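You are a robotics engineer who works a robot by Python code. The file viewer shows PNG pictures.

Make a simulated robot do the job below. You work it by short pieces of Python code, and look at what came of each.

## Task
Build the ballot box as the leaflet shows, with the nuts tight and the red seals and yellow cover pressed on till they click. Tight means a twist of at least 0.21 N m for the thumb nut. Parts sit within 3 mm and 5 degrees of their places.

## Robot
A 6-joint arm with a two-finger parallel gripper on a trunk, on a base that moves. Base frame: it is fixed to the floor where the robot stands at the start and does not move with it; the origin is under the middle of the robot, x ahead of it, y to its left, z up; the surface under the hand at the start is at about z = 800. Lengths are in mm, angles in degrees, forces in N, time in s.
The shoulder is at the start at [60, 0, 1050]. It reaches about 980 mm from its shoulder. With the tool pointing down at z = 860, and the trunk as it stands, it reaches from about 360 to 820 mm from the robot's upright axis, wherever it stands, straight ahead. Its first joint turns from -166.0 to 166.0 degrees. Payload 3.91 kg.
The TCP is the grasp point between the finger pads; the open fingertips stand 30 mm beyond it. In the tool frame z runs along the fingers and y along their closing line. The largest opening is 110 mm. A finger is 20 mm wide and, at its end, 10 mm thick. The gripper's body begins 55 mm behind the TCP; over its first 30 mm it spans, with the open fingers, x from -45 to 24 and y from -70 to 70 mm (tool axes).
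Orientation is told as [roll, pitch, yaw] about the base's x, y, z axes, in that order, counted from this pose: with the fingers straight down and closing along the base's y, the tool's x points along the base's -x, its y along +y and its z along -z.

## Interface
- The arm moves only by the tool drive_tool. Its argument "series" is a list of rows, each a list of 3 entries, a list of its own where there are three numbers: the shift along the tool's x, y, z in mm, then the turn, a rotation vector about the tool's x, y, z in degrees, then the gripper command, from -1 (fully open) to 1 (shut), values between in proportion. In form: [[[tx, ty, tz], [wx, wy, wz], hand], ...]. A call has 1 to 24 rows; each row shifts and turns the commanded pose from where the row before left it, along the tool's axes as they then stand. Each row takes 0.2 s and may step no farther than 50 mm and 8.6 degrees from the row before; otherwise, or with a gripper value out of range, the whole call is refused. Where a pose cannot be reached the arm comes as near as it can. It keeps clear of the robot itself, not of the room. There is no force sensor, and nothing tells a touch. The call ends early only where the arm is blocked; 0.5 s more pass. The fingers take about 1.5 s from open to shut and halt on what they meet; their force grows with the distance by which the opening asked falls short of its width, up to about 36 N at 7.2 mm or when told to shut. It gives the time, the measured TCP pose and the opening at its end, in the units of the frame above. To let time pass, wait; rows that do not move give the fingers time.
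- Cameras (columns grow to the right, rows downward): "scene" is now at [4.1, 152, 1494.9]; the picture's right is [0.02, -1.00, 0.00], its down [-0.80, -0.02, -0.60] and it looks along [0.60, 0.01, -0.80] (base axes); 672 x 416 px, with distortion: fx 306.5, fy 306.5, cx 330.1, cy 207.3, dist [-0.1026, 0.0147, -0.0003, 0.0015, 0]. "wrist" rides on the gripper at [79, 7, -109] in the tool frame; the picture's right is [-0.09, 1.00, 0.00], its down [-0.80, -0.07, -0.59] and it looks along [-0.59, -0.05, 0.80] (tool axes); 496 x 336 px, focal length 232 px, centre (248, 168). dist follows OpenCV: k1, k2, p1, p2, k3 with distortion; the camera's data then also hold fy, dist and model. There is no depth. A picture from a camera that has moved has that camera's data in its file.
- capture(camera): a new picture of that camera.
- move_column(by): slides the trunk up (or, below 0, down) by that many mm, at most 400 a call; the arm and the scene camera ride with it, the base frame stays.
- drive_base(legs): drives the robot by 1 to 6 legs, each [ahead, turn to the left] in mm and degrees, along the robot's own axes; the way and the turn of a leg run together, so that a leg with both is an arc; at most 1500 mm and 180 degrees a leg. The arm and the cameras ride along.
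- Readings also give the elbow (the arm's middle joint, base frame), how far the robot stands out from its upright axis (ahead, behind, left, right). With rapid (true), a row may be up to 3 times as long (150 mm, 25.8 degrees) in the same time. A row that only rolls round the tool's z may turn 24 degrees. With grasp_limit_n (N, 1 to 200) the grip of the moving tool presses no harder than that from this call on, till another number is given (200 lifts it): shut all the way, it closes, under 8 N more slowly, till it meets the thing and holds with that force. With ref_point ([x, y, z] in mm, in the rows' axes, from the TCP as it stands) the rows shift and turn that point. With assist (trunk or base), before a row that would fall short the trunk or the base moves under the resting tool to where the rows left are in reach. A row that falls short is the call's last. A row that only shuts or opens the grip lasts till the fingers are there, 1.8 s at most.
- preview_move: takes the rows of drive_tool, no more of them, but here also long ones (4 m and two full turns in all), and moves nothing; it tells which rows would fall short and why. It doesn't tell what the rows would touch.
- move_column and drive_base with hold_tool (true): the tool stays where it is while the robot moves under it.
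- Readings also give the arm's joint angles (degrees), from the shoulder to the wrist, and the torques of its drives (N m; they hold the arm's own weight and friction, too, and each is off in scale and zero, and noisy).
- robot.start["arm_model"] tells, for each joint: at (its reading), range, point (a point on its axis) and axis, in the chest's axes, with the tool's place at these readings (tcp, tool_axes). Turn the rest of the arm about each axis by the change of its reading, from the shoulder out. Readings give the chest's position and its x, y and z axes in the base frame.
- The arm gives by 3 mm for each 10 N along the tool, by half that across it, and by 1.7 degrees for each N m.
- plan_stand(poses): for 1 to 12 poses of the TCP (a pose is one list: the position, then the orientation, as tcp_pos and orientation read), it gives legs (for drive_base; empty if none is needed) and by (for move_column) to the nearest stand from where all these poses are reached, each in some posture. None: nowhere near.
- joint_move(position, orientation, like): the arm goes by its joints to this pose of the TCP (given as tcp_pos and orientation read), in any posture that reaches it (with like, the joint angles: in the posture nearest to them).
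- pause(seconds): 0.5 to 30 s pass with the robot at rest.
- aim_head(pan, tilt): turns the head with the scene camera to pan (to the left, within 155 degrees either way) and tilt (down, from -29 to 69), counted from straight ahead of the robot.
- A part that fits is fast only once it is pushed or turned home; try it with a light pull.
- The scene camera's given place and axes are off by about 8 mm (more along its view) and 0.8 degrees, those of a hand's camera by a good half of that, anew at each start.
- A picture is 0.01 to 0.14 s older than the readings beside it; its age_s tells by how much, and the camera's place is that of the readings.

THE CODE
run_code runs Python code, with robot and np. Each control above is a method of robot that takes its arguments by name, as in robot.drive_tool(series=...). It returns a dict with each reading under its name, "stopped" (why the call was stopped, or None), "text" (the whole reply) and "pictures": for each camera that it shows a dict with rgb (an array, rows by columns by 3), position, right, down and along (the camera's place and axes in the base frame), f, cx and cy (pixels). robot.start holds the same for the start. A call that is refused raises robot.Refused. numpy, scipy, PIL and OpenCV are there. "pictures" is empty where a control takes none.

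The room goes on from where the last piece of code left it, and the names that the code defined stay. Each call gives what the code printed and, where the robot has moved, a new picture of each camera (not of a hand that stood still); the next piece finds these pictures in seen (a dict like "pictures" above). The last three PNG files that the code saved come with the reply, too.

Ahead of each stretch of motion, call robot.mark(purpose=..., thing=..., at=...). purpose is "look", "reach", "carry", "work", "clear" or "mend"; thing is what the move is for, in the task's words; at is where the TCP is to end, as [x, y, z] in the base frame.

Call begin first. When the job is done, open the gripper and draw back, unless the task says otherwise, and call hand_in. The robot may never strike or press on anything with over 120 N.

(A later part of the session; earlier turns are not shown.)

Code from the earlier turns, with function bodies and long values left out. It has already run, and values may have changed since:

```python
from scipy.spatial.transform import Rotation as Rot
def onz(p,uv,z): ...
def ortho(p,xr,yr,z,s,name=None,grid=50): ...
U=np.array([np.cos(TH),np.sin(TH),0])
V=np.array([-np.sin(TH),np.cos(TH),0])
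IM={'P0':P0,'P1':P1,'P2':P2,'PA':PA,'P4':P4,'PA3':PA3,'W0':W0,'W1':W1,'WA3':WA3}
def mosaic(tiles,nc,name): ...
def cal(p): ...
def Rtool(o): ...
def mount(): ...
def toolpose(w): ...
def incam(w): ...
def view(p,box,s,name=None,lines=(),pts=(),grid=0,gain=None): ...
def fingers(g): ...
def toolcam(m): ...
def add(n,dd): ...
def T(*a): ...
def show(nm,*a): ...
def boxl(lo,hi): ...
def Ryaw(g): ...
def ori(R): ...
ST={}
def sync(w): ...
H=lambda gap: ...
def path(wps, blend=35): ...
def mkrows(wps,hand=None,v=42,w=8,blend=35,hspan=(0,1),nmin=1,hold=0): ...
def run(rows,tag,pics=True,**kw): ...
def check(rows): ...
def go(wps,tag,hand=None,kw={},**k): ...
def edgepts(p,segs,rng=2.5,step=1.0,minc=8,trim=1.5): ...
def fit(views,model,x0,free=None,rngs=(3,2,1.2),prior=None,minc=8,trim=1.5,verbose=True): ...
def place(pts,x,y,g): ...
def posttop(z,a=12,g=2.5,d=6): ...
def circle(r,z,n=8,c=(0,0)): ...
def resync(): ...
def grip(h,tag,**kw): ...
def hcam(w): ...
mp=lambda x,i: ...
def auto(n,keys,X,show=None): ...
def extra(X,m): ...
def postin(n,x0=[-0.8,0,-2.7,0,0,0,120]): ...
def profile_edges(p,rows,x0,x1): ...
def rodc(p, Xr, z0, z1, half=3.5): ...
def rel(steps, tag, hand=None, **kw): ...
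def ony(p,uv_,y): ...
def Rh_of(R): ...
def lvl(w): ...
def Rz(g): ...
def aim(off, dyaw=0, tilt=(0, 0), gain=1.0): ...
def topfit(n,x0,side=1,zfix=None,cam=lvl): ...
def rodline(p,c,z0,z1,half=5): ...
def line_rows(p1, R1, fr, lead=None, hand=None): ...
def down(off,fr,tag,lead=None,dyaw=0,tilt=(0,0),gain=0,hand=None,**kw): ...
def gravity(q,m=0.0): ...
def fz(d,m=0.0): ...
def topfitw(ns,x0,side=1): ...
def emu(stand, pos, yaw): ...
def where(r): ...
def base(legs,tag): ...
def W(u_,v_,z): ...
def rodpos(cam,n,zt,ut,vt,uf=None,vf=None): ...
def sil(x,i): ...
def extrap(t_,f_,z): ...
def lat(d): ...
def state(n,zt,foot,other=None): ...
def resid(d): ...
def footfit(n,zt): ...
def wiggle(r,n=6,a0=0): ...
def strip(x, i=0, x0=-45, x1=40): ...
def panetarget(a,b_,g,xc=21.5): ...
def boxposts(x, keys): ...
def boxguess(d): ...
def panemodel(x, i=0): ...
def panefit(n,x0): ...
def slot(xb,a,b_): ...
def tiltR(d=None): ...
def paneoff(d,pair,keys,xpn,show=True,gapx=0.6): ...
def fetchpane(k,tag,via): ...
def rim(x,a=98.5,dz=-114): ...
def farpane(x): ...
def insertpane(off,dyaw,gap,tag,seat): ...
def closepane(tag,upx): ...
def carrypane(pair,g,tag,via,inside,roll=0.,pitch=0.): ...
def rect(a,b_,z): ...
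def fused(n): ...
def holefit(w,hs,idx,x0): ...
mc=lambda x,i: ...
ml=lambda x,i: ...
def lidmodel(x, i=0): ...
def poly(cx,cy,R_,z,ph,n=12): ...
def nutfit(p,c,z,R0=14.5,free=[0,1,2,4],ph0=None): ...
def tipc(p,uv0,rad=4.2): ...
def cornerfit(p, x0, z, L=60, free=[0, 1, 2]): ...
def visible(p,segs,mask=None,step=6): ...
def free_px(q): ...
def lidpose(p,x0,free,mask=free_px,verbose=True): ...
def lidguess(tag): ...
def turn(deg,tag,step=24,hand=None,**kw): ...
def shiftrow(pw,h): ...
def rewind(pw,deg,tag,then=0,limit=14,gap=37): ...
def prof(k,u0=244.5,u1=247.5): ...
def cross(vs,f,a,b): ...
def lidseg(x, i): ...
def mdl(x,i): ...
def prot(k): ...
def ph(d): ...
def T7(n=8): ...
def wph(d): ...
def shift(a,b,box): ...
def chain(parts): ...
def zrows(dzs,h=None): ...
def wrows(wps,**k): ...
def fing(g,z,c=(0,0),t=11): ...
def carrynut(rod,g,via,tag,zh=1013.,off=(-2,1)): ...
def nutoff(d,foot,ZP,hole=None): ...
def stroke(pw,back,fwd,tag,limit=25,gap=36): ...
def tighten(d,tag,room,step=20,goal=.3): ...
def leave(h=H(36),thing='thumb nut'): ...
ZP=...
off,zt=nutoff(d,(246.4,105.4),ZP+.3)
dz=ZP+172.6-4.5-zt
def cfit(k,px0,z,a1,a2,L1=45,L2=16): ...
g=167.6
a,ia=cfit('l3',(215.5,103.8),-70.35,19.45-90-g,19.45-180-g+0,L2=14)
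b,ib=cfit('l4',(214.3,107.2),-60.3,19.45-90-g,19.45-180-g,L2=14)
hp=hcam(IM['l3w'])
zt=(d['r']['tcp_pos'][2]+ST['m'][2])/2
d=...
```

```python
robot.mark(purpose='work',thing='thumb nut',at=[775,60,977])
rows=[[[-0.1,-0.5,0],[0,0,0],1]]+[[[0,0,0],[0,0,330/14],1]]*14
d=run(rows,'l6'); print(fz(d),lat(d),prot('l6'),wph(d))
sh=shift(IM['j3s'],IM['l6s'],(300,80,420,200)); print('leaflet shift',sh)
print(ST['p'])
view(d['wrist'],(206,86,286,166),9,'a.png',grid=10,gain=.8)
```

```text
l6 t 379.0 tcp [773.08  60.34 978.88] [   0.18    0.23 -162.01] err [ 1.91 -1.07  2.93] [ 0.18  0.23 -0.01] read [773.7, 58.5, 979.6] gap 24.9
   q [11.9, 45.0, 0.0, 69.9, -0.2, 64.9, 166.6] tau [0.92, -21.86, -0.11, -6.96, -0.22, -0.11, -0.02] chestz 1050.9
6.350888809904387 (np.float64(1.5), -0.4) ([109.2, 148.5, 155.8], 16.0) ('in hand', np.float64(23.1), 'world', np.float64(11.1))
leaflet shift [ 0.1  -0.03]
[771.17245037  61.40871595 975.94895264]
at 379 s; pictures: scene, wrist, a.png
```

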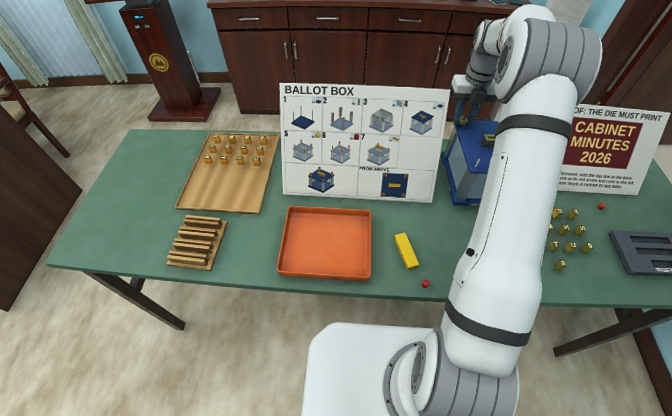

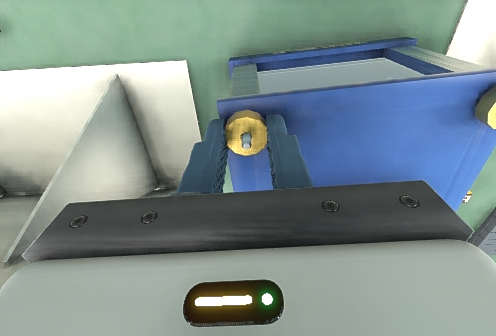

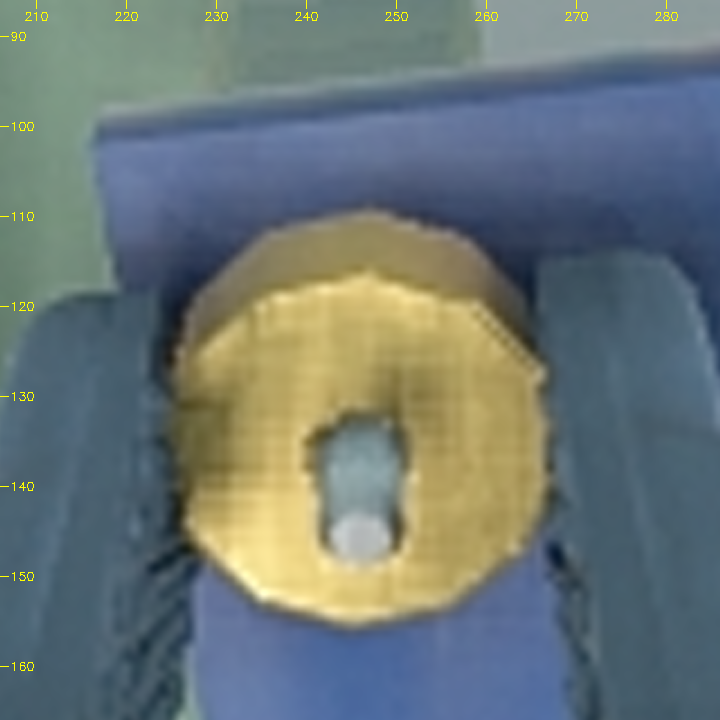

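```python
def tighten(d,tag,room,goal=.3):
    tot=0
    while tot<room:
        t7=d['r']['joint torques'][6]; tw=ori(ST['mR'])[2]-ori(ST['R'])[2]; tw=(tw+180)%360-180
        print('   tot',tot,'T7',t7,'twist',round(tw,2),'gap',d['r']['finger_gap'],wph(d))
        if t7>=goal or d['r']['finger_gap']>25.9: break
        a=float(min(np.clip(round((0.35-t7-.026)/.0105),4,24),room-tot)); tot+=a
        d=run([[[0,0,0],[0,0,a],1]],'%s_%d'%(tag,tot))
    return d,tot
for i,tag in enumerate(('l7','l8','l9')):
    d=stroke([771.2,61.6,976.0] if i==0 else None,315,315,tag)
    if d is None or d['r']['joint torques'][6]>.14 or d['r']['finger_gap']>25.9: break
else:
    d=stroke(None,315,180,'l10',limit=30)
    d,tot=tighten(d,'l11',133)
print('leaflet shift',shift(IM['j3s'],d['scene'],(300,80,420,200)))
```

```text
regrip gap 25.3 J7 -148.5 None
l7 t 387.1 tcp [775.    60.71 977.42] [   0.01    0.43 -162.19] err [ 3.8  -0.89  1.42] [ 0.01  0.43 -0.19] read [774.3, 60.5, 976.4] gap 25.2
   q [11.8, 45.1, 0.0, 70.1, -0.1, 64.5, 166.8] tau [-1.34, -25.24, 0.45, -7.38, 0.28, 0.56, 0.04] chestz 1050.0
fz 0.9 (np.float64(-2.2), 1.9) T7 0.04
([112.5, 152.7, 158.7], 17.1) ('in hand', np.float64(7.4), 'world', np.float64(25.2))
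  regrip gap 25.1 J7 -148.4 None
l8 t 395.0 tcp [774.24  60.64 975.68] [   0.15    0.31 -162.23] err [ 3.04 -0.96 -0.32] [ 0.15  0.31 -0.23] read [774.0, 60.4, 976.0] gap 25.1
   q [11.8, 45.2, 0.0, 70.1, -0.3, 64.5, 166.9] tau [-1.7, -26.29, 0.07, -7.85, 0.52, -0.15, 0.04] chestz 1050.8
fz -0.8 (np.float64(-2.7), -0.5) T7 0.04
([111.3, 152.9, 158.0], 18.25) ('in hand', np.float64(23.6), 'world', np.float64(11.4))
  regrip gap 25.1 J7 -148.6 None
l9 t 403.0 tcp [773.42  58.81 976.95] [   0.24    0.54 -162.54] err [ 2.22 -2.79  0.95] [ 0.24  0.54 -0.54] read [773.4, 59.5, 978.6] gap 25.1
   q [11.8, 44.9, 0.0, 70.5, -0.2, 64.1, 167.2] tau [-1.12, -25.5, 0.04, -6.27, 0.28, 0.51, -0.01] chestz 1050.8
fz 0.4 (np.float64(-1.8), 1.7) T7 -0.01
([110.4, 151.6, 156.5], 18.15) ('in hand', np.float64(7.6), 'world', np.float64(25.0))
  regrip gap 25.4 J7 -148.6 None
l10 t 410.2 tcp [775.91  60.95 976.97] [ -0.04  -0.32 -27.27] err [ 4.71 -0.65  0.97] [-0.04 -0.32 -0.27] read [775.6, 58.6, 977.6] gap 25.4
   q [11.9, 45.0, 0.0, 70.2, -0.2, 64.4, 31.9] tau [-0.47, -27.12, 0.16, -8.29, 0.45, 0.49, 0.2] chestz 1050.1
fz -2.2 (np.float64(-0.8), 1.6) T7 0.2
([110.4, 152.2, 156.6], 18.7) ('in hand', np.float64(22.7), 'world', np.float64(25.4))
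   tot 0 T7 0.2 twist -0.27 gap 25.4 ('in hand', np.float64(22.7), 'world', np.float64(25.4))
l11_12 t 410.9 tcp [774.98  59.88 976.35] [ -0.07  -0.23 -38.73] err [ 3.78 -1.72  0.35] [-0.07 -0.23  0.27] read [775.5, 58.6, 977.6] gap 25.4
   q [11.8, 45.1, 0.0, 70.2, -0.2, 64.5, 43.4] tau [-1.19, -27.66, 0.28, -7.99, 0.44, 0.56, 0.27] chestz 1050.1
   tot 12.0 T7 0.27 twist 0.27 gap 25.4 ('in hand', np.float64(23.2), 'world', np.float64(14.4))
l11_17 t 411.6 tcp [775.03  59.98 977.16] [  0.02   0.04 -43.78] err [ 3.83 -1.62  1.16] [0.02 0.04 0.22] read [775.5, 58.6, 977.6] gap 25.4
   q [11.9, 45.1, 0.0, 70.0, 0.0, 64.7, 48.2] tau [-0.52, -27.11, 0.24, -8.17, 0.46, 0.6, 0.37] chestz 1050.1
   tot 17.0 T7 0.37 twist 0.22 gap 25.4 ('in hand', np.float64(24.6), 'world', np.float64(10.8))
leaflet shift [-0.11  0.01]
at 412 s; pictures: scene, wrist
```

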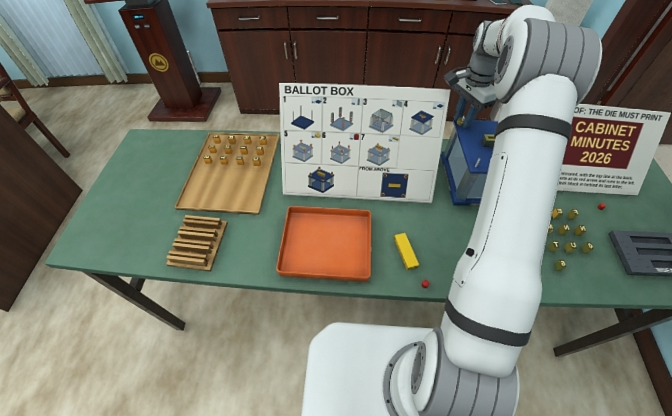

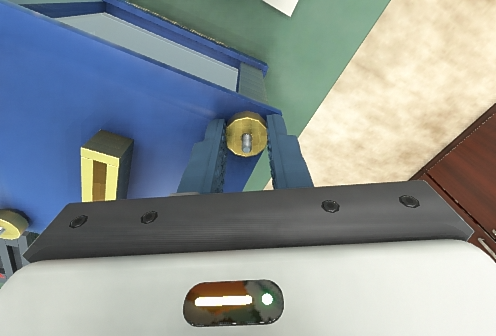

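```python
est=[nutfit(fused(k),(681.7,-205.2),810.8,R0=13.9) for k in('l0','l1','j17_144','j17_330','k3')]
tl=[ortho(fused(k),(625,725),(-250,-140),z,6,grid=10) for k,z in(('l0',828),('l0',812),('j17_96',812),('j16',812))]
mosaic(tl,2,'a.png')
view(fused('l0'),(330,40,496,200),6,'b.png',grid=10,gain=.8)
```

```text
nut [ 681.12 -206.61   13.68  810.8     8.3 ] mad 0.08 n 95
nut [ 681.91 -206.49   13.86  810.8     8.86] mad 0.1 n 111
nut [ 681.81 -207.61   14.19  810.8     6.88] mad 0.08 n 62
nut [ 680.01 -205.23   14.1   810.8     8.29] mad 0.07 n 65
nut [ 680.97 -205.     14.14  810.8     8.83] mad 0.06 n 43
at 412 s; pictures: a.png, b.png
```

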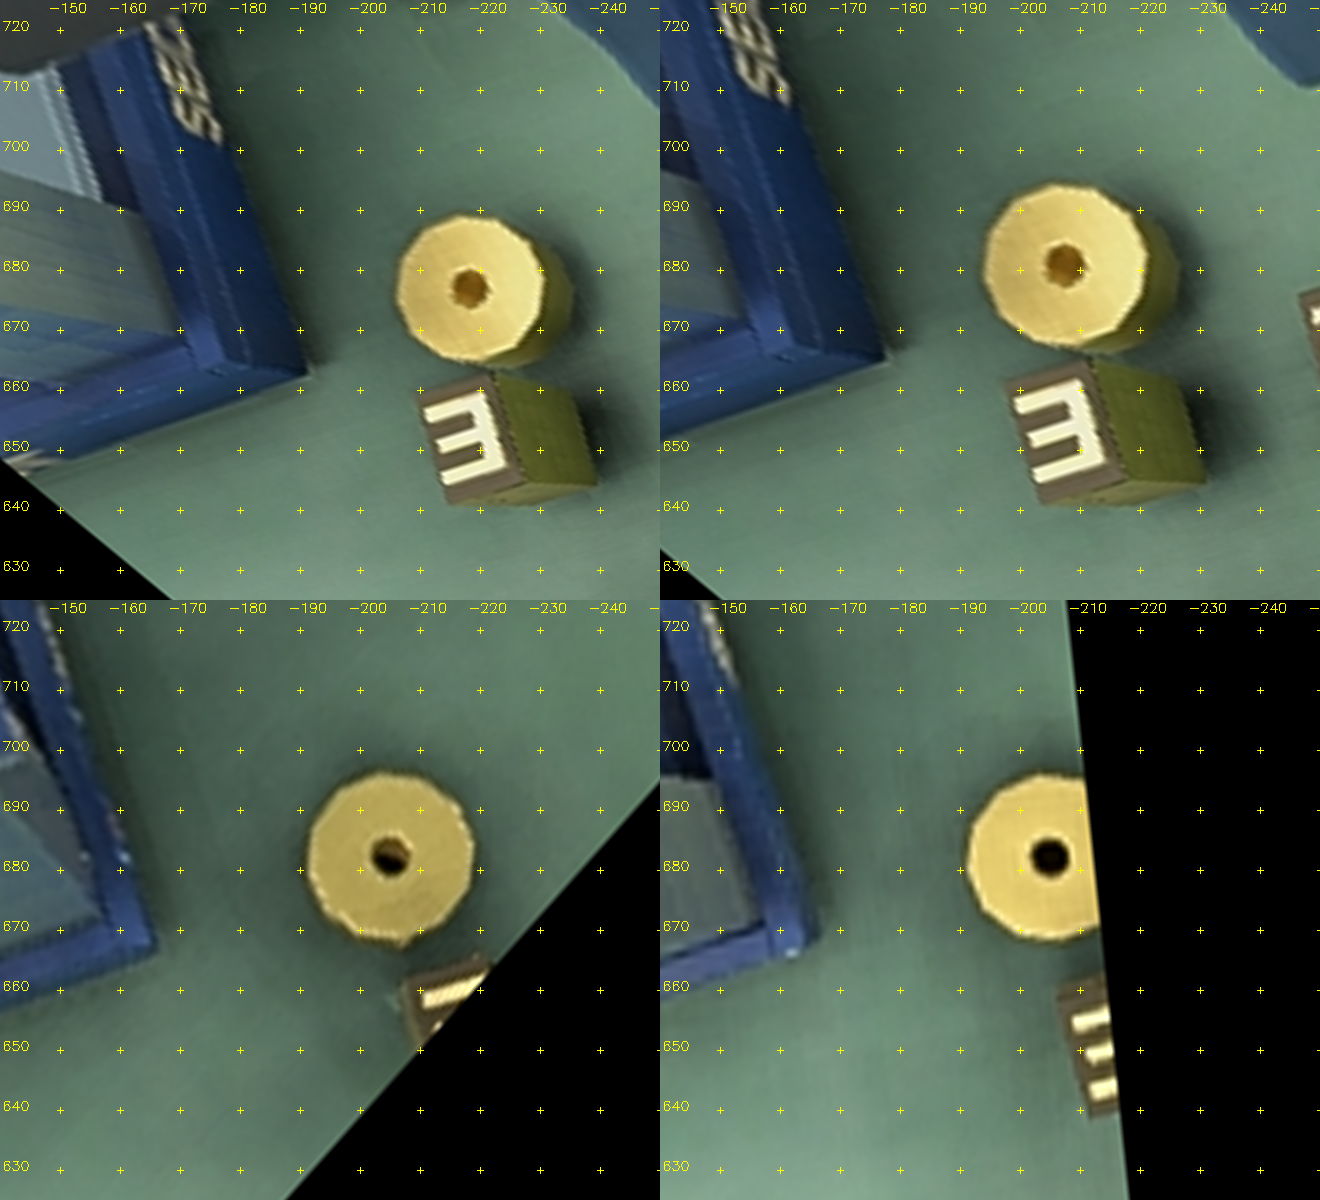

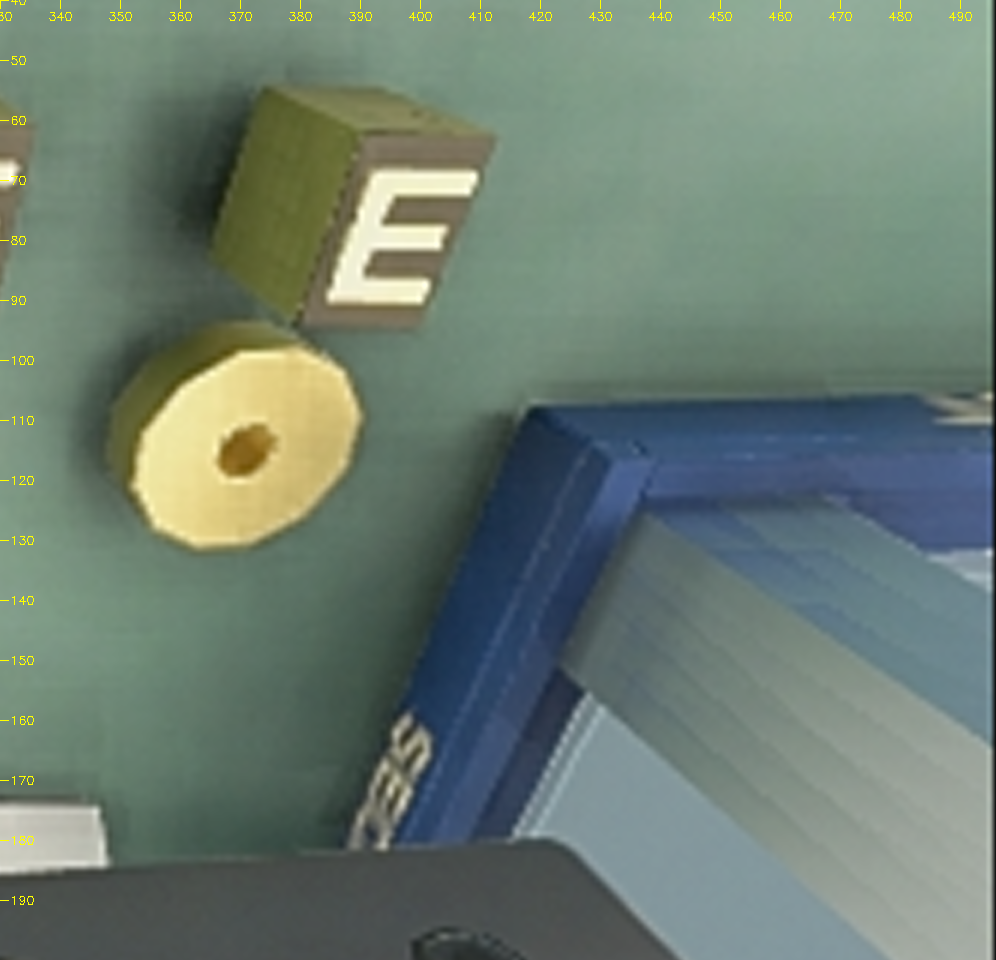

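```python
def boxpts(x,y,z,s=3):
    g=[np.linspace(a,b,max(2,int((b-a)/s)+1)) for a,b in(x,y,z)]; P_=np.stack(np.meshgrid(*g),-1).reshape(-1,3)
    on=np.zeros(len(P_),bool)
    for i,(a,b) in enumerate((x,y,z)): on|=(abs(P_[:,i]-a)<1e-6)|(abs(P_[:,i]-b)<1e-6)
    return P_[on]
def handpts(gap):
    an=np.linspace(0,2*np.pi,48); cyl=np.array([[47*np.cos(a),47*np.sin(a),z] for a in an for z in np.arange(98,240,6)])
    parts={'body':boxpts((-24,24),(-53,53),(55,102)),'block':boxpts((24,45),(-20,20),(50,98)),'cam':boxpts((-100,-60),(-8,22),(100,140)),'wrist':cyl}
    parts['fing']=np.vstack([boxpts((-10,10),(gap/2,gap/2+11),(-30,-8),2)*[1,s,1] for s in(1,-1)]+[boxpts((-11,11),(gap/2,gap/2+19),(-8,55),2)*[1,s,1] for s in(1,-1)])
    return parts
def dbox(P_,c,g,hs,z0,z1):
    Q=(P_-[c[0],c[1],0])@Rz(g); e=np.c_[abs(Q[:,0])-hs[0],abs(Q[:,1])-hs[1],np.maximum(z0-Q[:,2],Q[:,2]-z1)]
    return (np.linalg.norm(np.clip(e,0,None),axis=1)+np.minimum(e.max(1),0)).min()
OBST={'box':((725.5,-42),19.45,(97.5,97.5),800,945),'E':((652,-218.4),16.6,(10,6.7),800,828),'E2':((665,-262),16.6,(10,6.7),800,828),'M':((600,-231),16.6,(10,8),800,828),'collar':((725.5,-42),19.45,(11,43),945,969)}
for k,c in(('NR',(677.1,-144.1)),('FR',(827.8,-90.8)),('FL',(774.6,59.6))): OBST[k]=(c,0,(13,13),945,973)
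def clear(p,R,gap):
    Rh_=R@np.diag([-1.,1,-1]); out={}
    for nm,P_ in handpts(gap).items():
        Q=P_@Rh_.T+p; ds={k:dbox(Q,*o) for k,o in OBST.items()}; ds['table']=Q[:,2].min()-799.8
        u_=Q@U; v_=Q@V
        ds['sign']=np.hypot(np.clip((660-u_)*.87+(Q[:,2]-800)*.49,0,None),np.hypot(np.clip(v_+391,0,None),np.clip(Q[:,2]-1020,0,None))).min()
        ds['leaf']=np.hypot(np.clip((585-u_)*.865+(Q[:,2]-800)*.5,0,None),np.hypot(np.clip(-97-v_,0,None),np.clip(Q[:,2]-1062,0,None))).min()
        for k,v in ds.items():
            if v<out.get(k,(1e9,))[0]: out[k]=(round(float(v),1),nm)
    return {k:v for k,v in out.items() if v[0]<25}
n4=np.array([681.4,-206.2]); G4=-161.; AL=24.
R4_=Rtool([0,AL,G4]); up=-R4_[:,2]; fw=Rz(G4)@[1,0,0]
T4=np.r_[n4,805.6]-1.5*fw+30*up; print(T4)
for dz in(0,15,40,80,130,170): print(dz,clear(T4+[0,0,dz],R4_,35))
print('closed',clear(T4,R4_,25))
p=ST['p'].copy()
def tiltdelta(Ra,Rb): return np.degrees(Rot.from_matrix(Rb@Ra.T).as_rotvec())
C4=T4+[-2,0.9,0]
plan=[wrows([((p[0],p[1],1045),-46),((720,-120,1055),-120),((C4[0]-3,C4[1],1020),R4_),(C4+[0,0,52],R4_)],v=42,blend=30),zrows([-7,-3])]
sv=ST['h']; ST['h']=H(35); rows=chain(plan); ST['h']=sv
print(len(rows),robot.preview_move(series=rows[:24])['text'][:400])
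P_,R_=ST['p'].copy(),ST['R'].copy()
for t,w_,h in rows:
    P_=P_+R_@np.array(t,float); R_=R_@Rot.from_rotvec(np.radians(w_)).as_matrix(); print(P_.round(),ori(R_).round(),clear(P_+[2,-1,0],R_,35))
```

```text
[ 671.28096632 -209.68426272  833.00636373]
0 {'box': (6.1, 'fing'), 'E': (8.5, 'fing'), 'E2': (5.4, 'fing'), 'table': (1.7, 'fing')}
15 {'box': (6.1, 'fing'), 'E': (12.0, 'fing'), 'E2': (11.1, 'fing'), 'NR': (24.9, 'body'), 'table': (16.7, 'fing')}
40 {'box': (6.1, 'fing'), 'E': (21.5, 'fing'), 'E2': (24.3, 'fing'), 'NR': (14.8, 'body')}
80 {'box': (6.1, 'fing'), 'NR': (10.8, 'body')}
130 {'box': (13.6, 'fing'), 'NR': (13.7, 'fing')}
170 {'NR': (19.8, 'fing')}
closed {'box': (9.5, 'body'), 'E': (3.7, 'fing'), 'E2': (10.0, 'fing'), 'table': (1.7, 'fing')}
23 every row is in reach
[771.  62. 996.] [  0.   0. -44.] {'box': (20.8, 'fing'), 'FL': (-0.7, 'fing'), 'leaf': (19.9, 'body')}
[ 770.   57. 1035.] [  1.   1. -47.] {}
[ 765.   39. 1046.] [  1.   1. -55.] {}
[ 760.   20. 1047.] [  2.   2. -62.] {}
[ 754.    1. 1048.] [  2.   3. -70.] {}
[ 749.  -17. 1049.] [  2.   4. -77.] {}
[ 744.  -36. 1050.] [  1.   4. -85.] {}
[ 738.  -55. 1051.] [  1.   5. -92.] {}
[ 733.  -73. 1052.] [   0.    6. -100.] {}
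[ 728.  -92. 1053.] [  -0.    7. -107.] {}
[ 722. -110. 1053.] [  -1.    8. -115.] {}
[ 714. -127. 1051.] [  -0.    9. -122.] {}
[ 706. -143. 1046.] [   1.   12. -129.] {}
[ 698. -157. 1040.] [   2.   14. -135.] {}
[ 689. -171. 1035.] [   2.   17. -142.] {}
[ 680. -186. 1029.] [   3.   19. -149.] {'NR': (24.0, 'fing')}
[ 672. -200. 1019.] [   2.   22. -156.] {'NR': (21.9, 'fing')}
[ 667. -209.  985.] [   2.   23. -161.] {'box': (17.8, 'fing'), 'NR': (16.1, 'fing')}
[ 668. -209.  945.] [   1.   23. -161.] {'box': (5.9, 'fing'), 'NR': (14.2, 'fing')}
[ 669. -209.  905.] [   0.   24. -161.] {'box': (6.1, 'fing'), 'NR': (11.0, 'body')}
[ 669. -209.  885.] [   0.   24. -161.] {'box': (6.2, 'fing'), 'NR': (10.8, 'body')}
[ 669. -209.  878.] [   0.   24. -161.] {'box': (6.2, 'fing'), 'NR': (12.8, 'body')}
[ 669. -209.  875.] [   0.   24. -161.] {'box': (6.2, 'fing'), 'E': (22.8, 'fing'), 'NR': (14.0, 'body')}
at 412 s; pictures: scene, wrist
```

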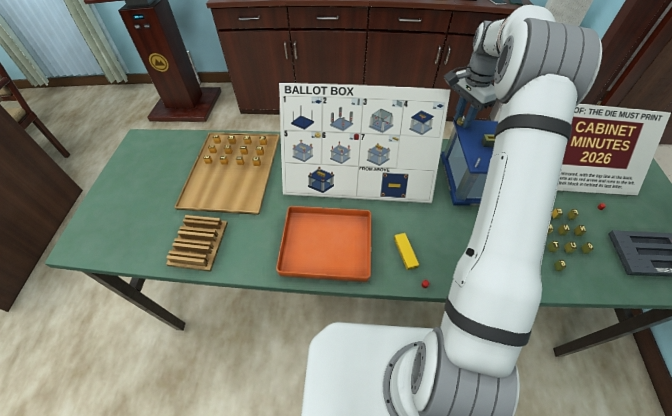

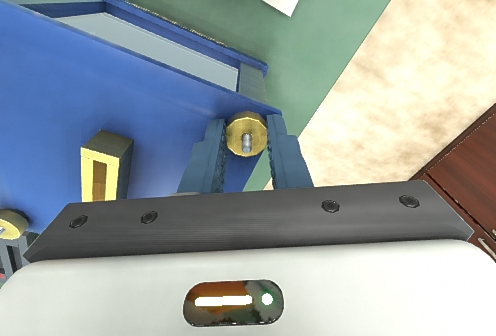

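```python
leave(H(34))
robot.mark(purpose='reach',thing='thumb nut',at=[float(a) for a in T4])
p=ST['p'].copy(); o_=np.array([-11,-12,0.])
plan=[wrows([((p[0],p[1],1048),-46),((715,-125,1055),-120),(C4+o_+[0,0,185],R4_),(C4+o_+[0,0,100],R4_),(C4+[-2,-2,56],R4_)],v=42,blend=28),wrows([(C4+[0,0,45],R4_)],nmin=1),zrows([-3])]
rows=chain(plan); P_,R_=ST['p'].copy(),ST['R'].copy(); worst=[]
for t,w_,h in rows:
    P_=P_+R_@np.array(t,float); R_=R_@Rot.from_rotvec(np.radians(w_)).as_matrix(); worst.append(min([v[0] for k,v in clear(P_+[2,-1,0],R_,34).items() if k!='FL']+[99]))
print(len(rows),worst,check(rows))
d=run(rows,'m0')
lw=lvl(d['wrist']); zt=(d['r']['tcp_pos'][2]+ST['m'][2])/2; xn=nutfit(lw,(-10.7,0),810.8-zt,R0=13.8)
Rt=Rot.from_euler('xyz',[0,AL,0],degrees=True).as_matrix()
tgt=np.array([xn[0]+10.7,xn[1],833.0-zt])
ln=[(np.array([[x,s*y,z] for x,y,z in((-10,17,-30),(10,17,-30),(10,28,-30),(-10,28,-30),(-10,17,-30))])@Rt.T+tgt) for s in(1,-1)]+[(np.array([[x,s*y,z] for x,y,z in((-11,17,-8),(11,17,-8),(11,35,-8),(-11,35,-8),(-11,17,-8))])@Rt.T+tgt) for s in(1,-1)]
view(lw,(156,20,346,200),5.5,'a.png',lines=poly(*xn)+ln)
```

```text
gap 34.3
23 [19.9, 99, 99, 99, 99, 99, 99, 99, 99, 99, 99, 99, 99, 99, 99, 99, 99, 99, 17.3, 11.4, 8.0, 6.7, 6.7] True
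m0 t 417.9 tcp [ 670.4  -208.23  876.77] [  -0.13   24.12 -161.37] err [1.12 0.56 1.77] [-0.13  0.12 -0.37] read [671.3, -209.5, 874.8] gap 34.3
   q [43.4, 39.3, 0.0, 103.6, 41.9, 25.8, 97.8] tau [0.3, -21.48, 0.06, -5.86, 0.04, 0.05, 0.06] chestz 1050.2
nut [-11.08   0.71  13.83 -64.99  20.06] mad 0.1 n 84
at 418 s; pictures: scene, wrist, a.png
```

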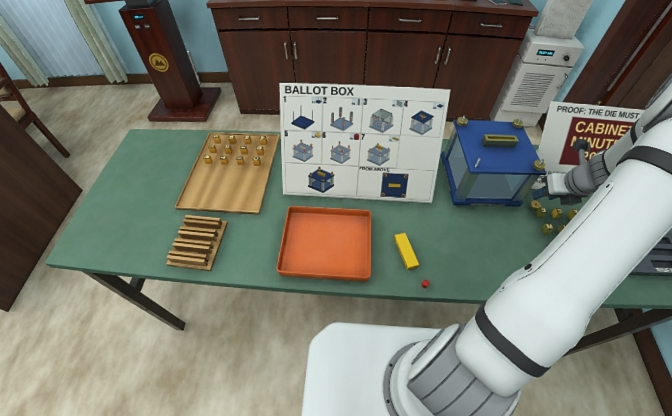

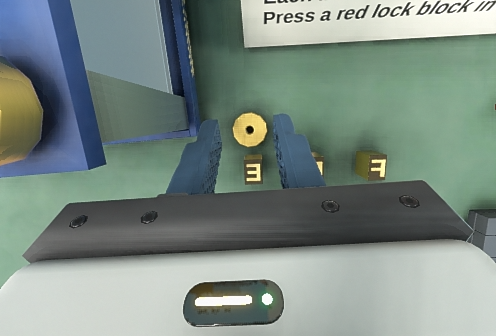

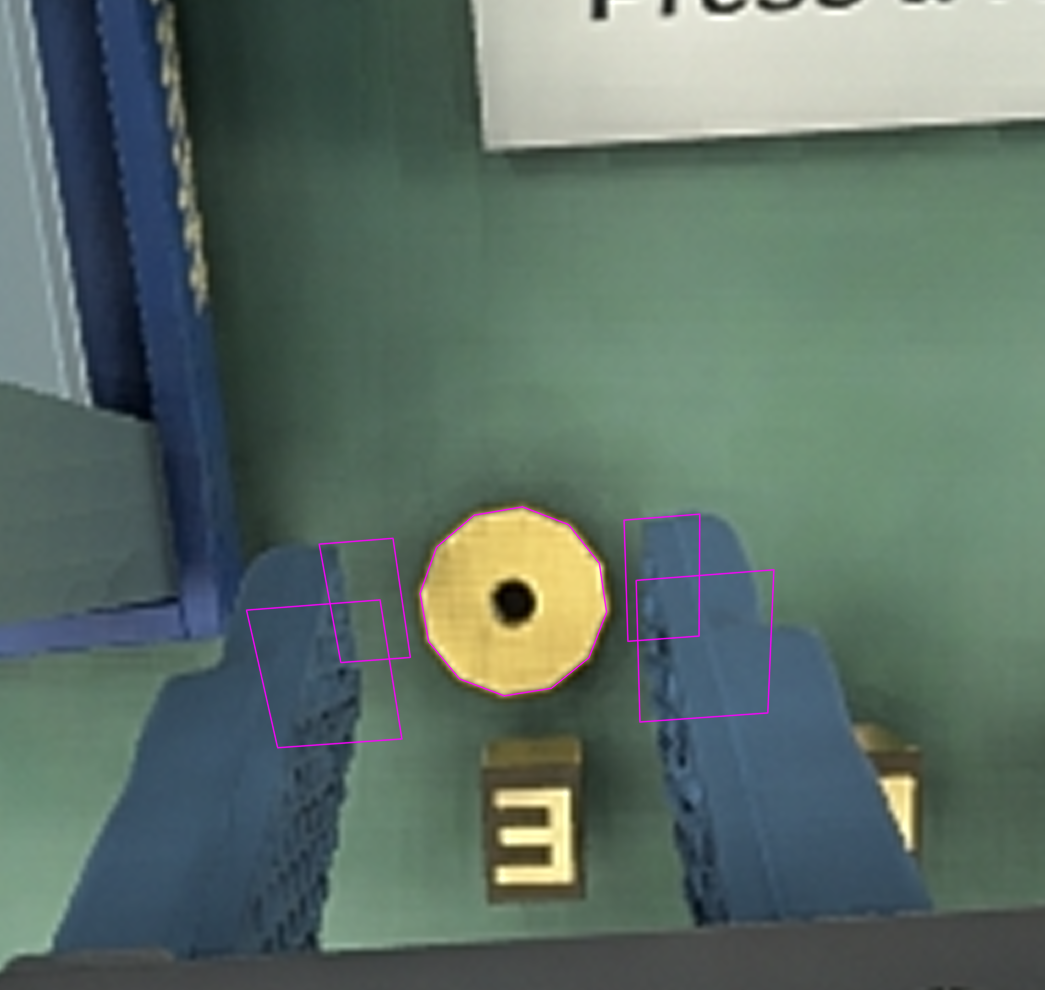

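```python
d=down([tgt[0],tgt[1],833.2-zt],[1.5,2.5,2.3,1.5,.9,.4,.2],'m1',lead=.45,dyaw=-1.0)
lw=lvl(d['wrist']); zt=(d['r']['tcp_pos'][2]+ST['m'][2])/2; xn=nutfit(lw,(-10.7,0),810.8-zt,R0=13.8); print(fz(d))
view(lw,(156,70,346,200),6,'a.png',lines=poly(*xn))
```

```text
m1 t 419.7 tcp [ 672.08 -209.76  834.39] [   0.07   24.25 -162.01] err [ 2.21 -0.42  1.97] [ 0.07  0.25 -0.01] read [673.3, -210.4, 835.4] gap 34.3
   q [43.4, 43.9, 0.0, 103.2, 48.5, 22.4, 91.3] tau [-0.06, -21.83, -0.14, -5.48, 0.22, -0.05, -0.02] chestz 1050.2
nut [ -9.28  -1.59  13.91 -24.09  19.98] mad 0.12 n 120
-0.6417410647478551
at 420 s; pictures: scene, wrist, a.png
```

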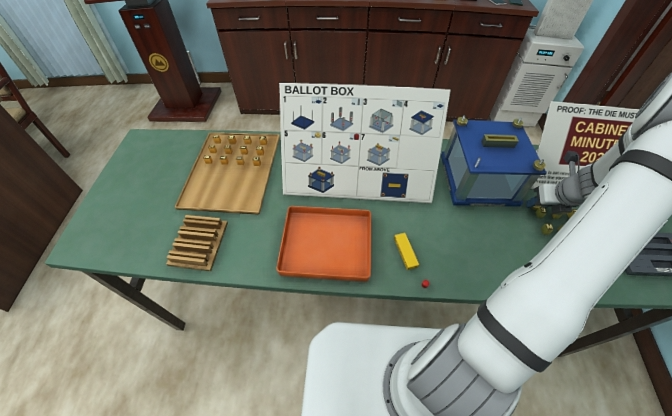

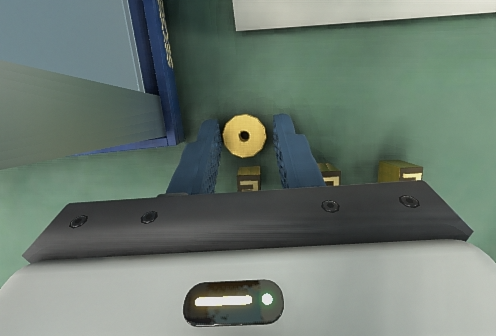

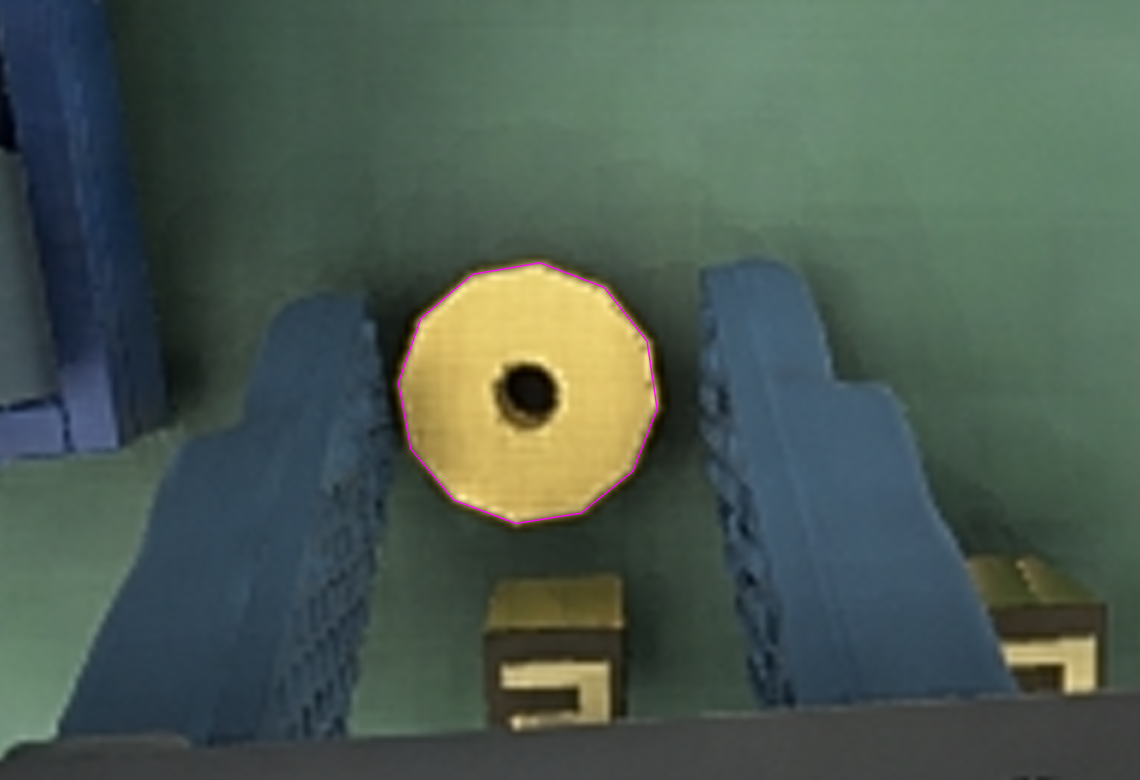

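```python
mv=Rz(-162)@np.array([0.2,-1.2,-1.5])
d=run([[(ST['R'].T@mv).round(3).tolist(),[0,0,0],ST['h']],[[0,0,0],[0,0,0],ST['h']],[[0,0,0],[0,0,0],1]],'m2'); ZP=(d['r']['tcp_pos'][2]+ST['m'][2]+2*(zt-1.5))/4; print('pick z',ZP,fz(d))
lw=lvl(d['wrist']); xh=nutfit(lw,(-9.5,0),810.8-ZP,R0=13.8); a0=view(lw,(206,96,286,176),9,lines=poly(*xh),grid=10)
if d['r']['finger_gap']>24:
    NLp=np.array([624.0,7.0]); robot.mark(purpose='carry',thing='thumb nut',at=[615,4,982])
    p=ST['p'].copy(); Rc=ST['R'].copy(); t=np.r_[NLp+[-2,1],ZP+172.6+8]-Rz(-162)@[xh[0],xh[1],0]
    rows=chain([zrows([3,10]),wrows([(p+[0,0,45],Rc),(p+[-14,-12,100],Rc),(p+[-20,-12,205],Rc),(t+[0,-25,42],Rc),(t+[0,0,20],Rc)],v=40,blend=30),zrows([-9,-6,-3.5,-1.5])])
    P_,R_=ST['p'].copy(),ST['R'].copy(); worst=[]
    for t_,w_,h in rows:
        P_=P_+R_@np.array(t_,float); worst.append(min([v[0] for k,v in clear(P_+[2,-1,0],R_,25).items() if k!='table']+[99]))
    print(len(rows),worst)
    if check(rows) and min(worst)>3: d=run(rows,'m3')
lw=lvl(d['wrist']); xh=nutfit(lw,(-9.5,0),810.8-ZP,R0=13.8)
mosaic([a0,view(lw,(206,96,286,176),9,grid=10)],2,'a.png')
```

```text
m2 t 420.9 tcp [ 671.08 -209.71  832.14] [   0.03   24.35 -162.05] err [ 1.77 -1.45  1.22] [ 0.03  0.35 -0.05] read [672.0, -209.4, 832.5] gap 26.2
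   q [43.4, 44.0, 0.0, 103.6, 50.1, 22.2, 89.7] tau [-0.72, -22.02, 0.21, -5.35, 0.11, 0.06, -0.05] chestz 1050.2
pick z 832.8574640241613 -1.151130311576375
nut [-10.31  -0.12  13.85 -22.06  20.24] mad 0.14 n 120
18 [3.5, 6.8, 8.5, 14.2, 20.5, 99, 99, 99, 99, 99, 99, 99, 99, 99, 99, 99, 99, 99]
m3 t 424.8 tcp [ 613.33    3.96 1014.85] [   0.04   24.32 -162.03] err [ 1.09 -0.74  1.39] [ 0.04  0.32 -0.03] read [615.7, 2.0, 1015.1] gap 26.2
   q [20.6, 13.2, 0.0, 120.8, 21.5, 24.8, 139.9] tau [0.56, -13.97, 0.07, -6.68, 0.21, -0.43, -0.03] chestz 1050.2
nut [-10.43  -0.12  13.58 -22.06  19.84] mad 0.12 n 113
at 425 s; pictures: scene, wrist, a.png
```

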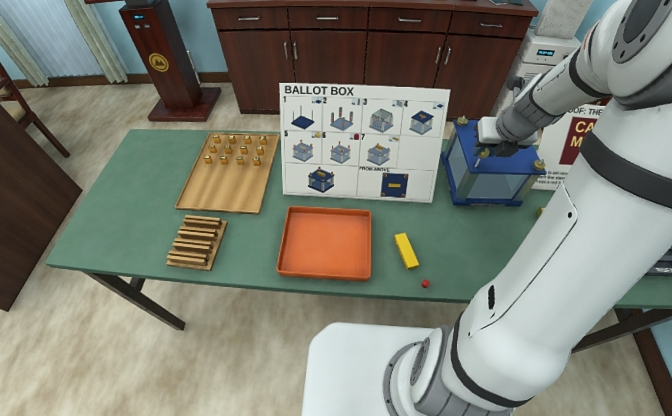

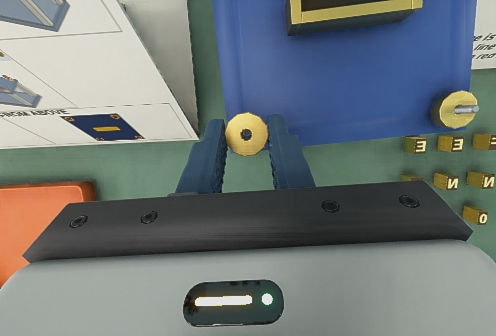

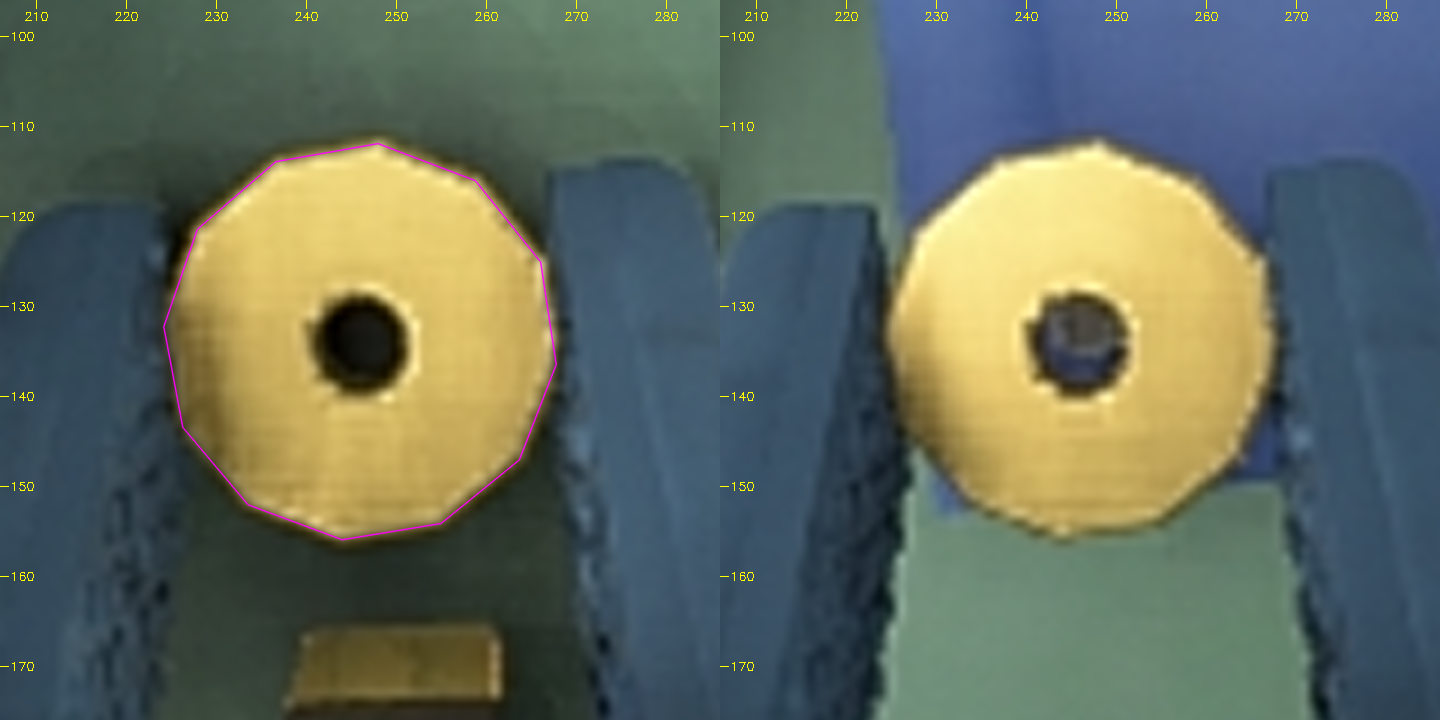

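```python
zt=(d['r']['tcp_pos'][2]+ST['m'][2])/2
im=lw['rgb'].astype(float)
print((im[127:141,239:253,2]-im[127:141,239:253,0]).astype(int))
tp=onz(lw,(246.4,131.9),972-zt)[0]; print(tp.round(2),(tp-xh[[0,1,3]]).round(2))
view(lw,(236,124,256,144),40,'a.png',grid=5,gain=.6,lines=circle(3,972-zt,16,tp[:2])+circle(3.4,-22.1,16,xh[:2])+circle(3.4,-33,16,xh[:2]))
```

```text
[[-111 -113 -112 -112 -111 -111 -110 -109 -110 -113 -116 -118 -119 -120]
 [-113 -113 -111 -107 -101  -96  -93  -90  -92  -97 -108 -115 -118 -119]
 [-114 -112 -106  -91  -74  -65  -60  -57  -60  -70  -86 -102 -112 -117]
 [-113 -108  -93  -66  -40  -29  -27  -28  -30  -40  -58  -80  -99 -112]
 [-110 -100  -76  -41  -16  -10  -12  -14  -16  -20  -32  -54  -84 -105]
 [-107  -88  -54  -19   -2   -3   -8  -11  -12  -12  -17  -35  -68  -96]
 [-105  -80  -40   -4    8    2   -7  -10  -10   -8  -10  -24  -57  -92]
 [-107  -80  -37    1   16    9    0   -4   -5   -2   -2  -15  -50  -89]
 [-110  -87  -45   -3   20   20   13    8    7    9    8  -10  -48  -89]
 [-114  -95  -59  -17   13   26   28   25   24   22   11  -15  -56  -93]
 [-117 -103  -75  -39   -8   16   26   29   28   21    0  -34  -73 -102]
 [-119 -110  -92  -66  -38  -13    3    9    8   -4  -28  -61  -92 -109]
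 [-120 -117 -107  -93  -72  -49  -32  -27  -31  -43  -64  -88 -105 -113]
 [-119 -118 -115 -109  -98  -82  -71  -68  -73  -83  -88 -106 -113 -114]]
[-10.72  -0.6  -42.98] [ -0.29  -0.47 -20.92]
at 425 s; pictures: a.png
```

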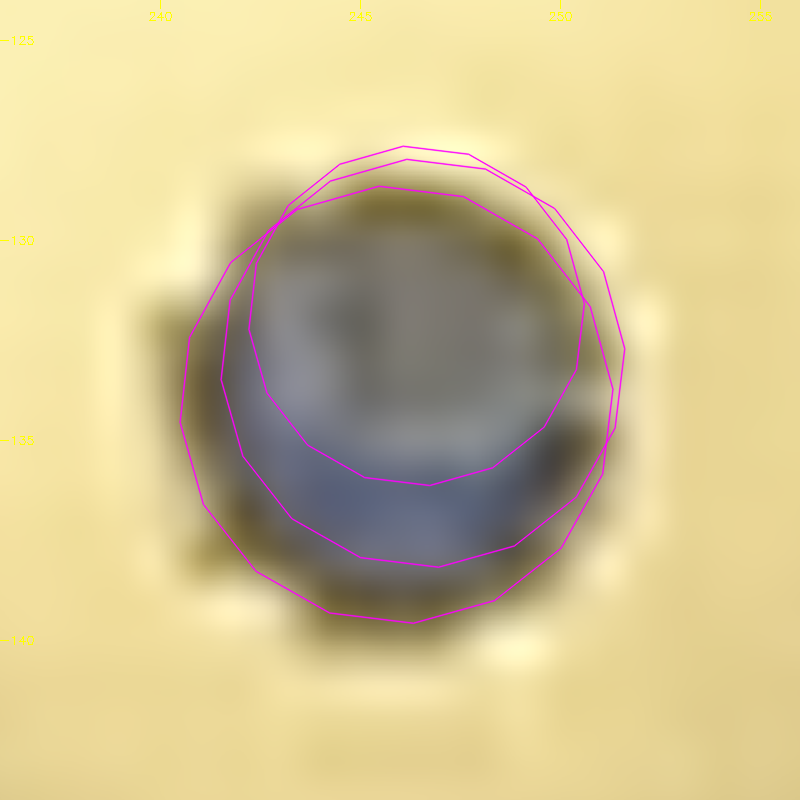

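```python
d=down([-0.5,-0.4,ZP+172.6-5-zt],[2,3,3,2.5,2,1],'m4',lead=.3); print('fz',fz(d),lat(d))
zt=(d['r']['tcp_pos'][2]+ST['m'][2])/2; tl=[view(d['wrist'],(216,104,276,164),10,grid=10)]
if fz(d)<5.5 and zt<ZP+172.6-2.5:
    tot=zt-(ZP+148.3)+1.5
    d=down([0,0,-tot],[.17,.27,.26,.17,.09,.04],'m5'); print('fz',fz(d),lat(d))
    zs_=(d['r']['tcp_pos'][2]+ST['m'][2])/2; print('stop at',zs_,'expected',ZP+148.3); tl.append(view(d['wrist'],(216,104,276,164),10,grid=10))
mosaic(tl,len(tl),'a.png')
```

```text
m4 t 426.2 tcp [ 614.93    4.76 1001.35] [  -0.01   24.34 -162.06] err [ 2.34 -0.48  2.41] [-0.01  0.34 -0.06] read [615.3, 3.6, 999.4] gap 26.2
   q [20.5, 14.6, 0.0, 121.5, 23.2, 22.9, 138.1] tau [0.21, -14.34, 0.28, -6.27, 0.17, -0.42, -0.07] chestz 1050.2
fz -3.1025113265141213 (np.float64(0.6), -1.4)
m5 t 427.5 tcp [615.05   4.06 982.19] [   0.02   24.25 -162.06] err [ 2.46 -1.18  3.97] [ 0.02  0.25 -0.06] read [615.6, 2.6, 981.9] gap 26.1
   q [20.5, 16.7, 0.0, 122.5, 26.4, 20.1, 134.7] tau [-0.72, -13.31, -0.07, -6.76, 0.06, -0.65, 0.02] chestz 1049.4
fz 0.777800994194812 (np.float64(-2.0), -2.2)
stop at 982.045868662392 expected 981.1574640241613
at 428 s; pictures: scene, wrist, a.png
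```

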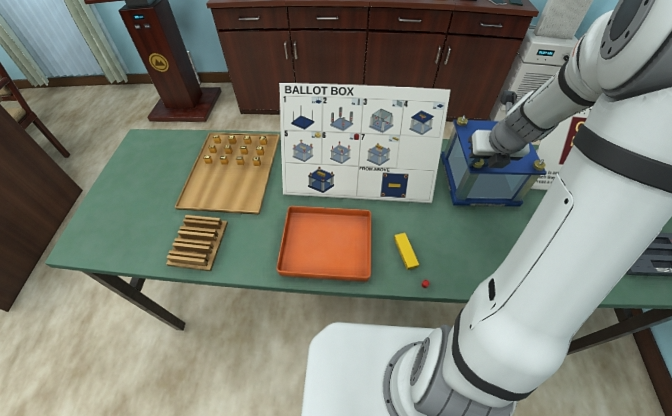

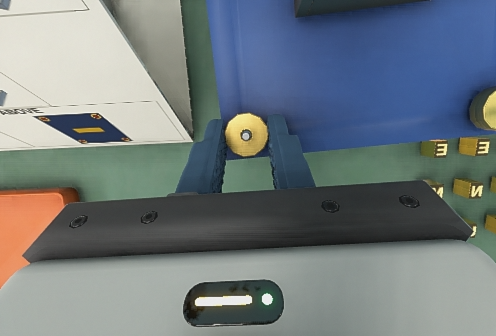

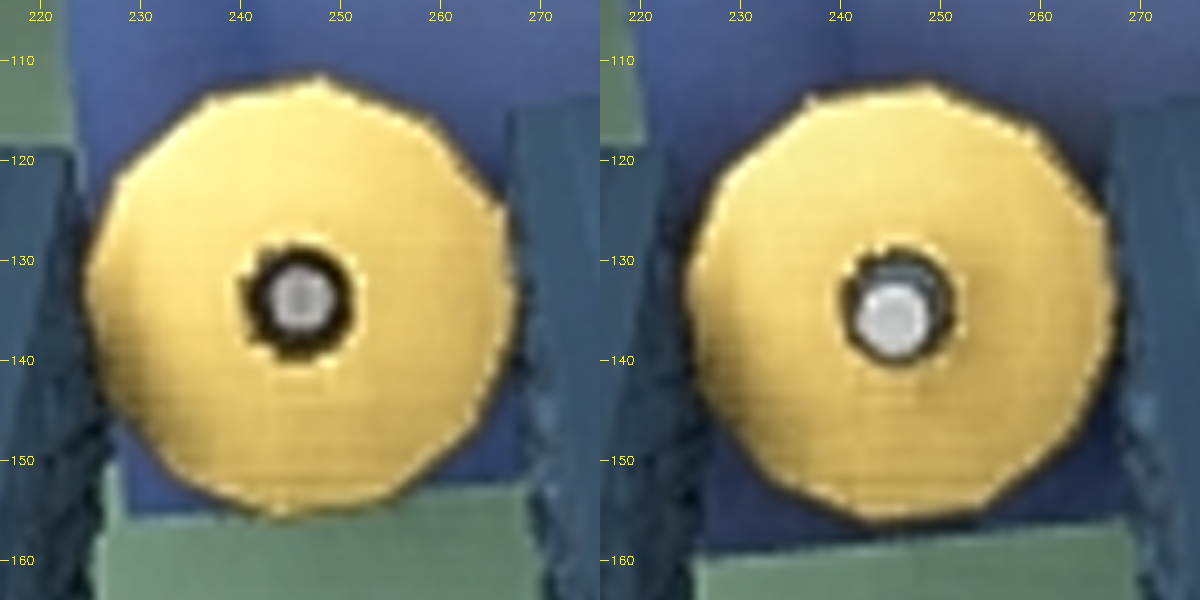

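```python
robot.mark(purpose='reach',thing='thumb nut',at=[625,7,978])
ho=H(36)
rows=chain([zrows([1.5]),[[[0,0,0],[0,0,0],ho]],wrows([((622.8,7.6,977.6),Ryaw(-162))],w=8.2),[[[0,0,0],[0,0,-327.2/14],ho]]*14,[[[0,0,0],[0,0,0],ho]]])
P_,R_=ST['p'].copy(),ST['R'].copy()
for t_,w_,h in rows[:7]:
    P_=P_+R_@np.array(t_,float); R_=R_@Rot.from_rotvec(np.radians(w_)).as_matrix()
    print((P_+[2.4,-1,1]).round(1),ori(R_).round(1),'lowest tip corner',round(min((P_+R_@[x,0,30])[2] for x in(-10,10))+1,1))
print(len(rows),check(rows))
d=run(rows,'m6')
lw=lvl(d['wrist']); zt=(d['r']['tcp_pos'][2]+ST['m'][2])/2; xn=nutfit(lw,(0,0),959.6-zt,R0=13.7)
view(lw,(206,96,286,176),9,'a.png',lines=poly(*xn),grid=10)
```

```text
[615.    4.2 980.7] [   0.   24. -162.] lowest tip corner 949.2
[615.    4.2 980.7] [   0.   24. -162.] lowest tip corner 949.2
[616.7   4.6 980.4] [   0.   20. -162.] lowest tip corner 948.8
[620.1   5.4 979.7] [   0.   12. -162.] lowest tip corner 948.2
[623.5   6.2 979. ] [   0.    4. -162.] lowest tip corner 948.3
[625.2   6.6 978.6] [   0.    0. -162.] lowest tip corner 948.6
[625.2   6.6 978.6] [   0.    -0.  -138.6] lowest tip corner 948.6
21 True
m6 t 432.4 tcp [625.31   6.65 979.86] [ -0.28   0.07 165.1 ] err [ 2.51 -0.95  2.26] [-0.28  0.07 -0.1 ] read [626.8, 5.8, 978.8] gap 36.6
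   q [16.6, 25.3, 0.0, 105.3, 0.1, 49.4, -165.5] tau [0.26, -18.24, 0.24, -6.58, 0.04, -0.06, 0.0] chestz 1050.2
nut [  2.58  -0.01  13.56 -19.73  21.07] mad 0.12 n 108
at 432 s; pictures: scene, wrist, a.png
```

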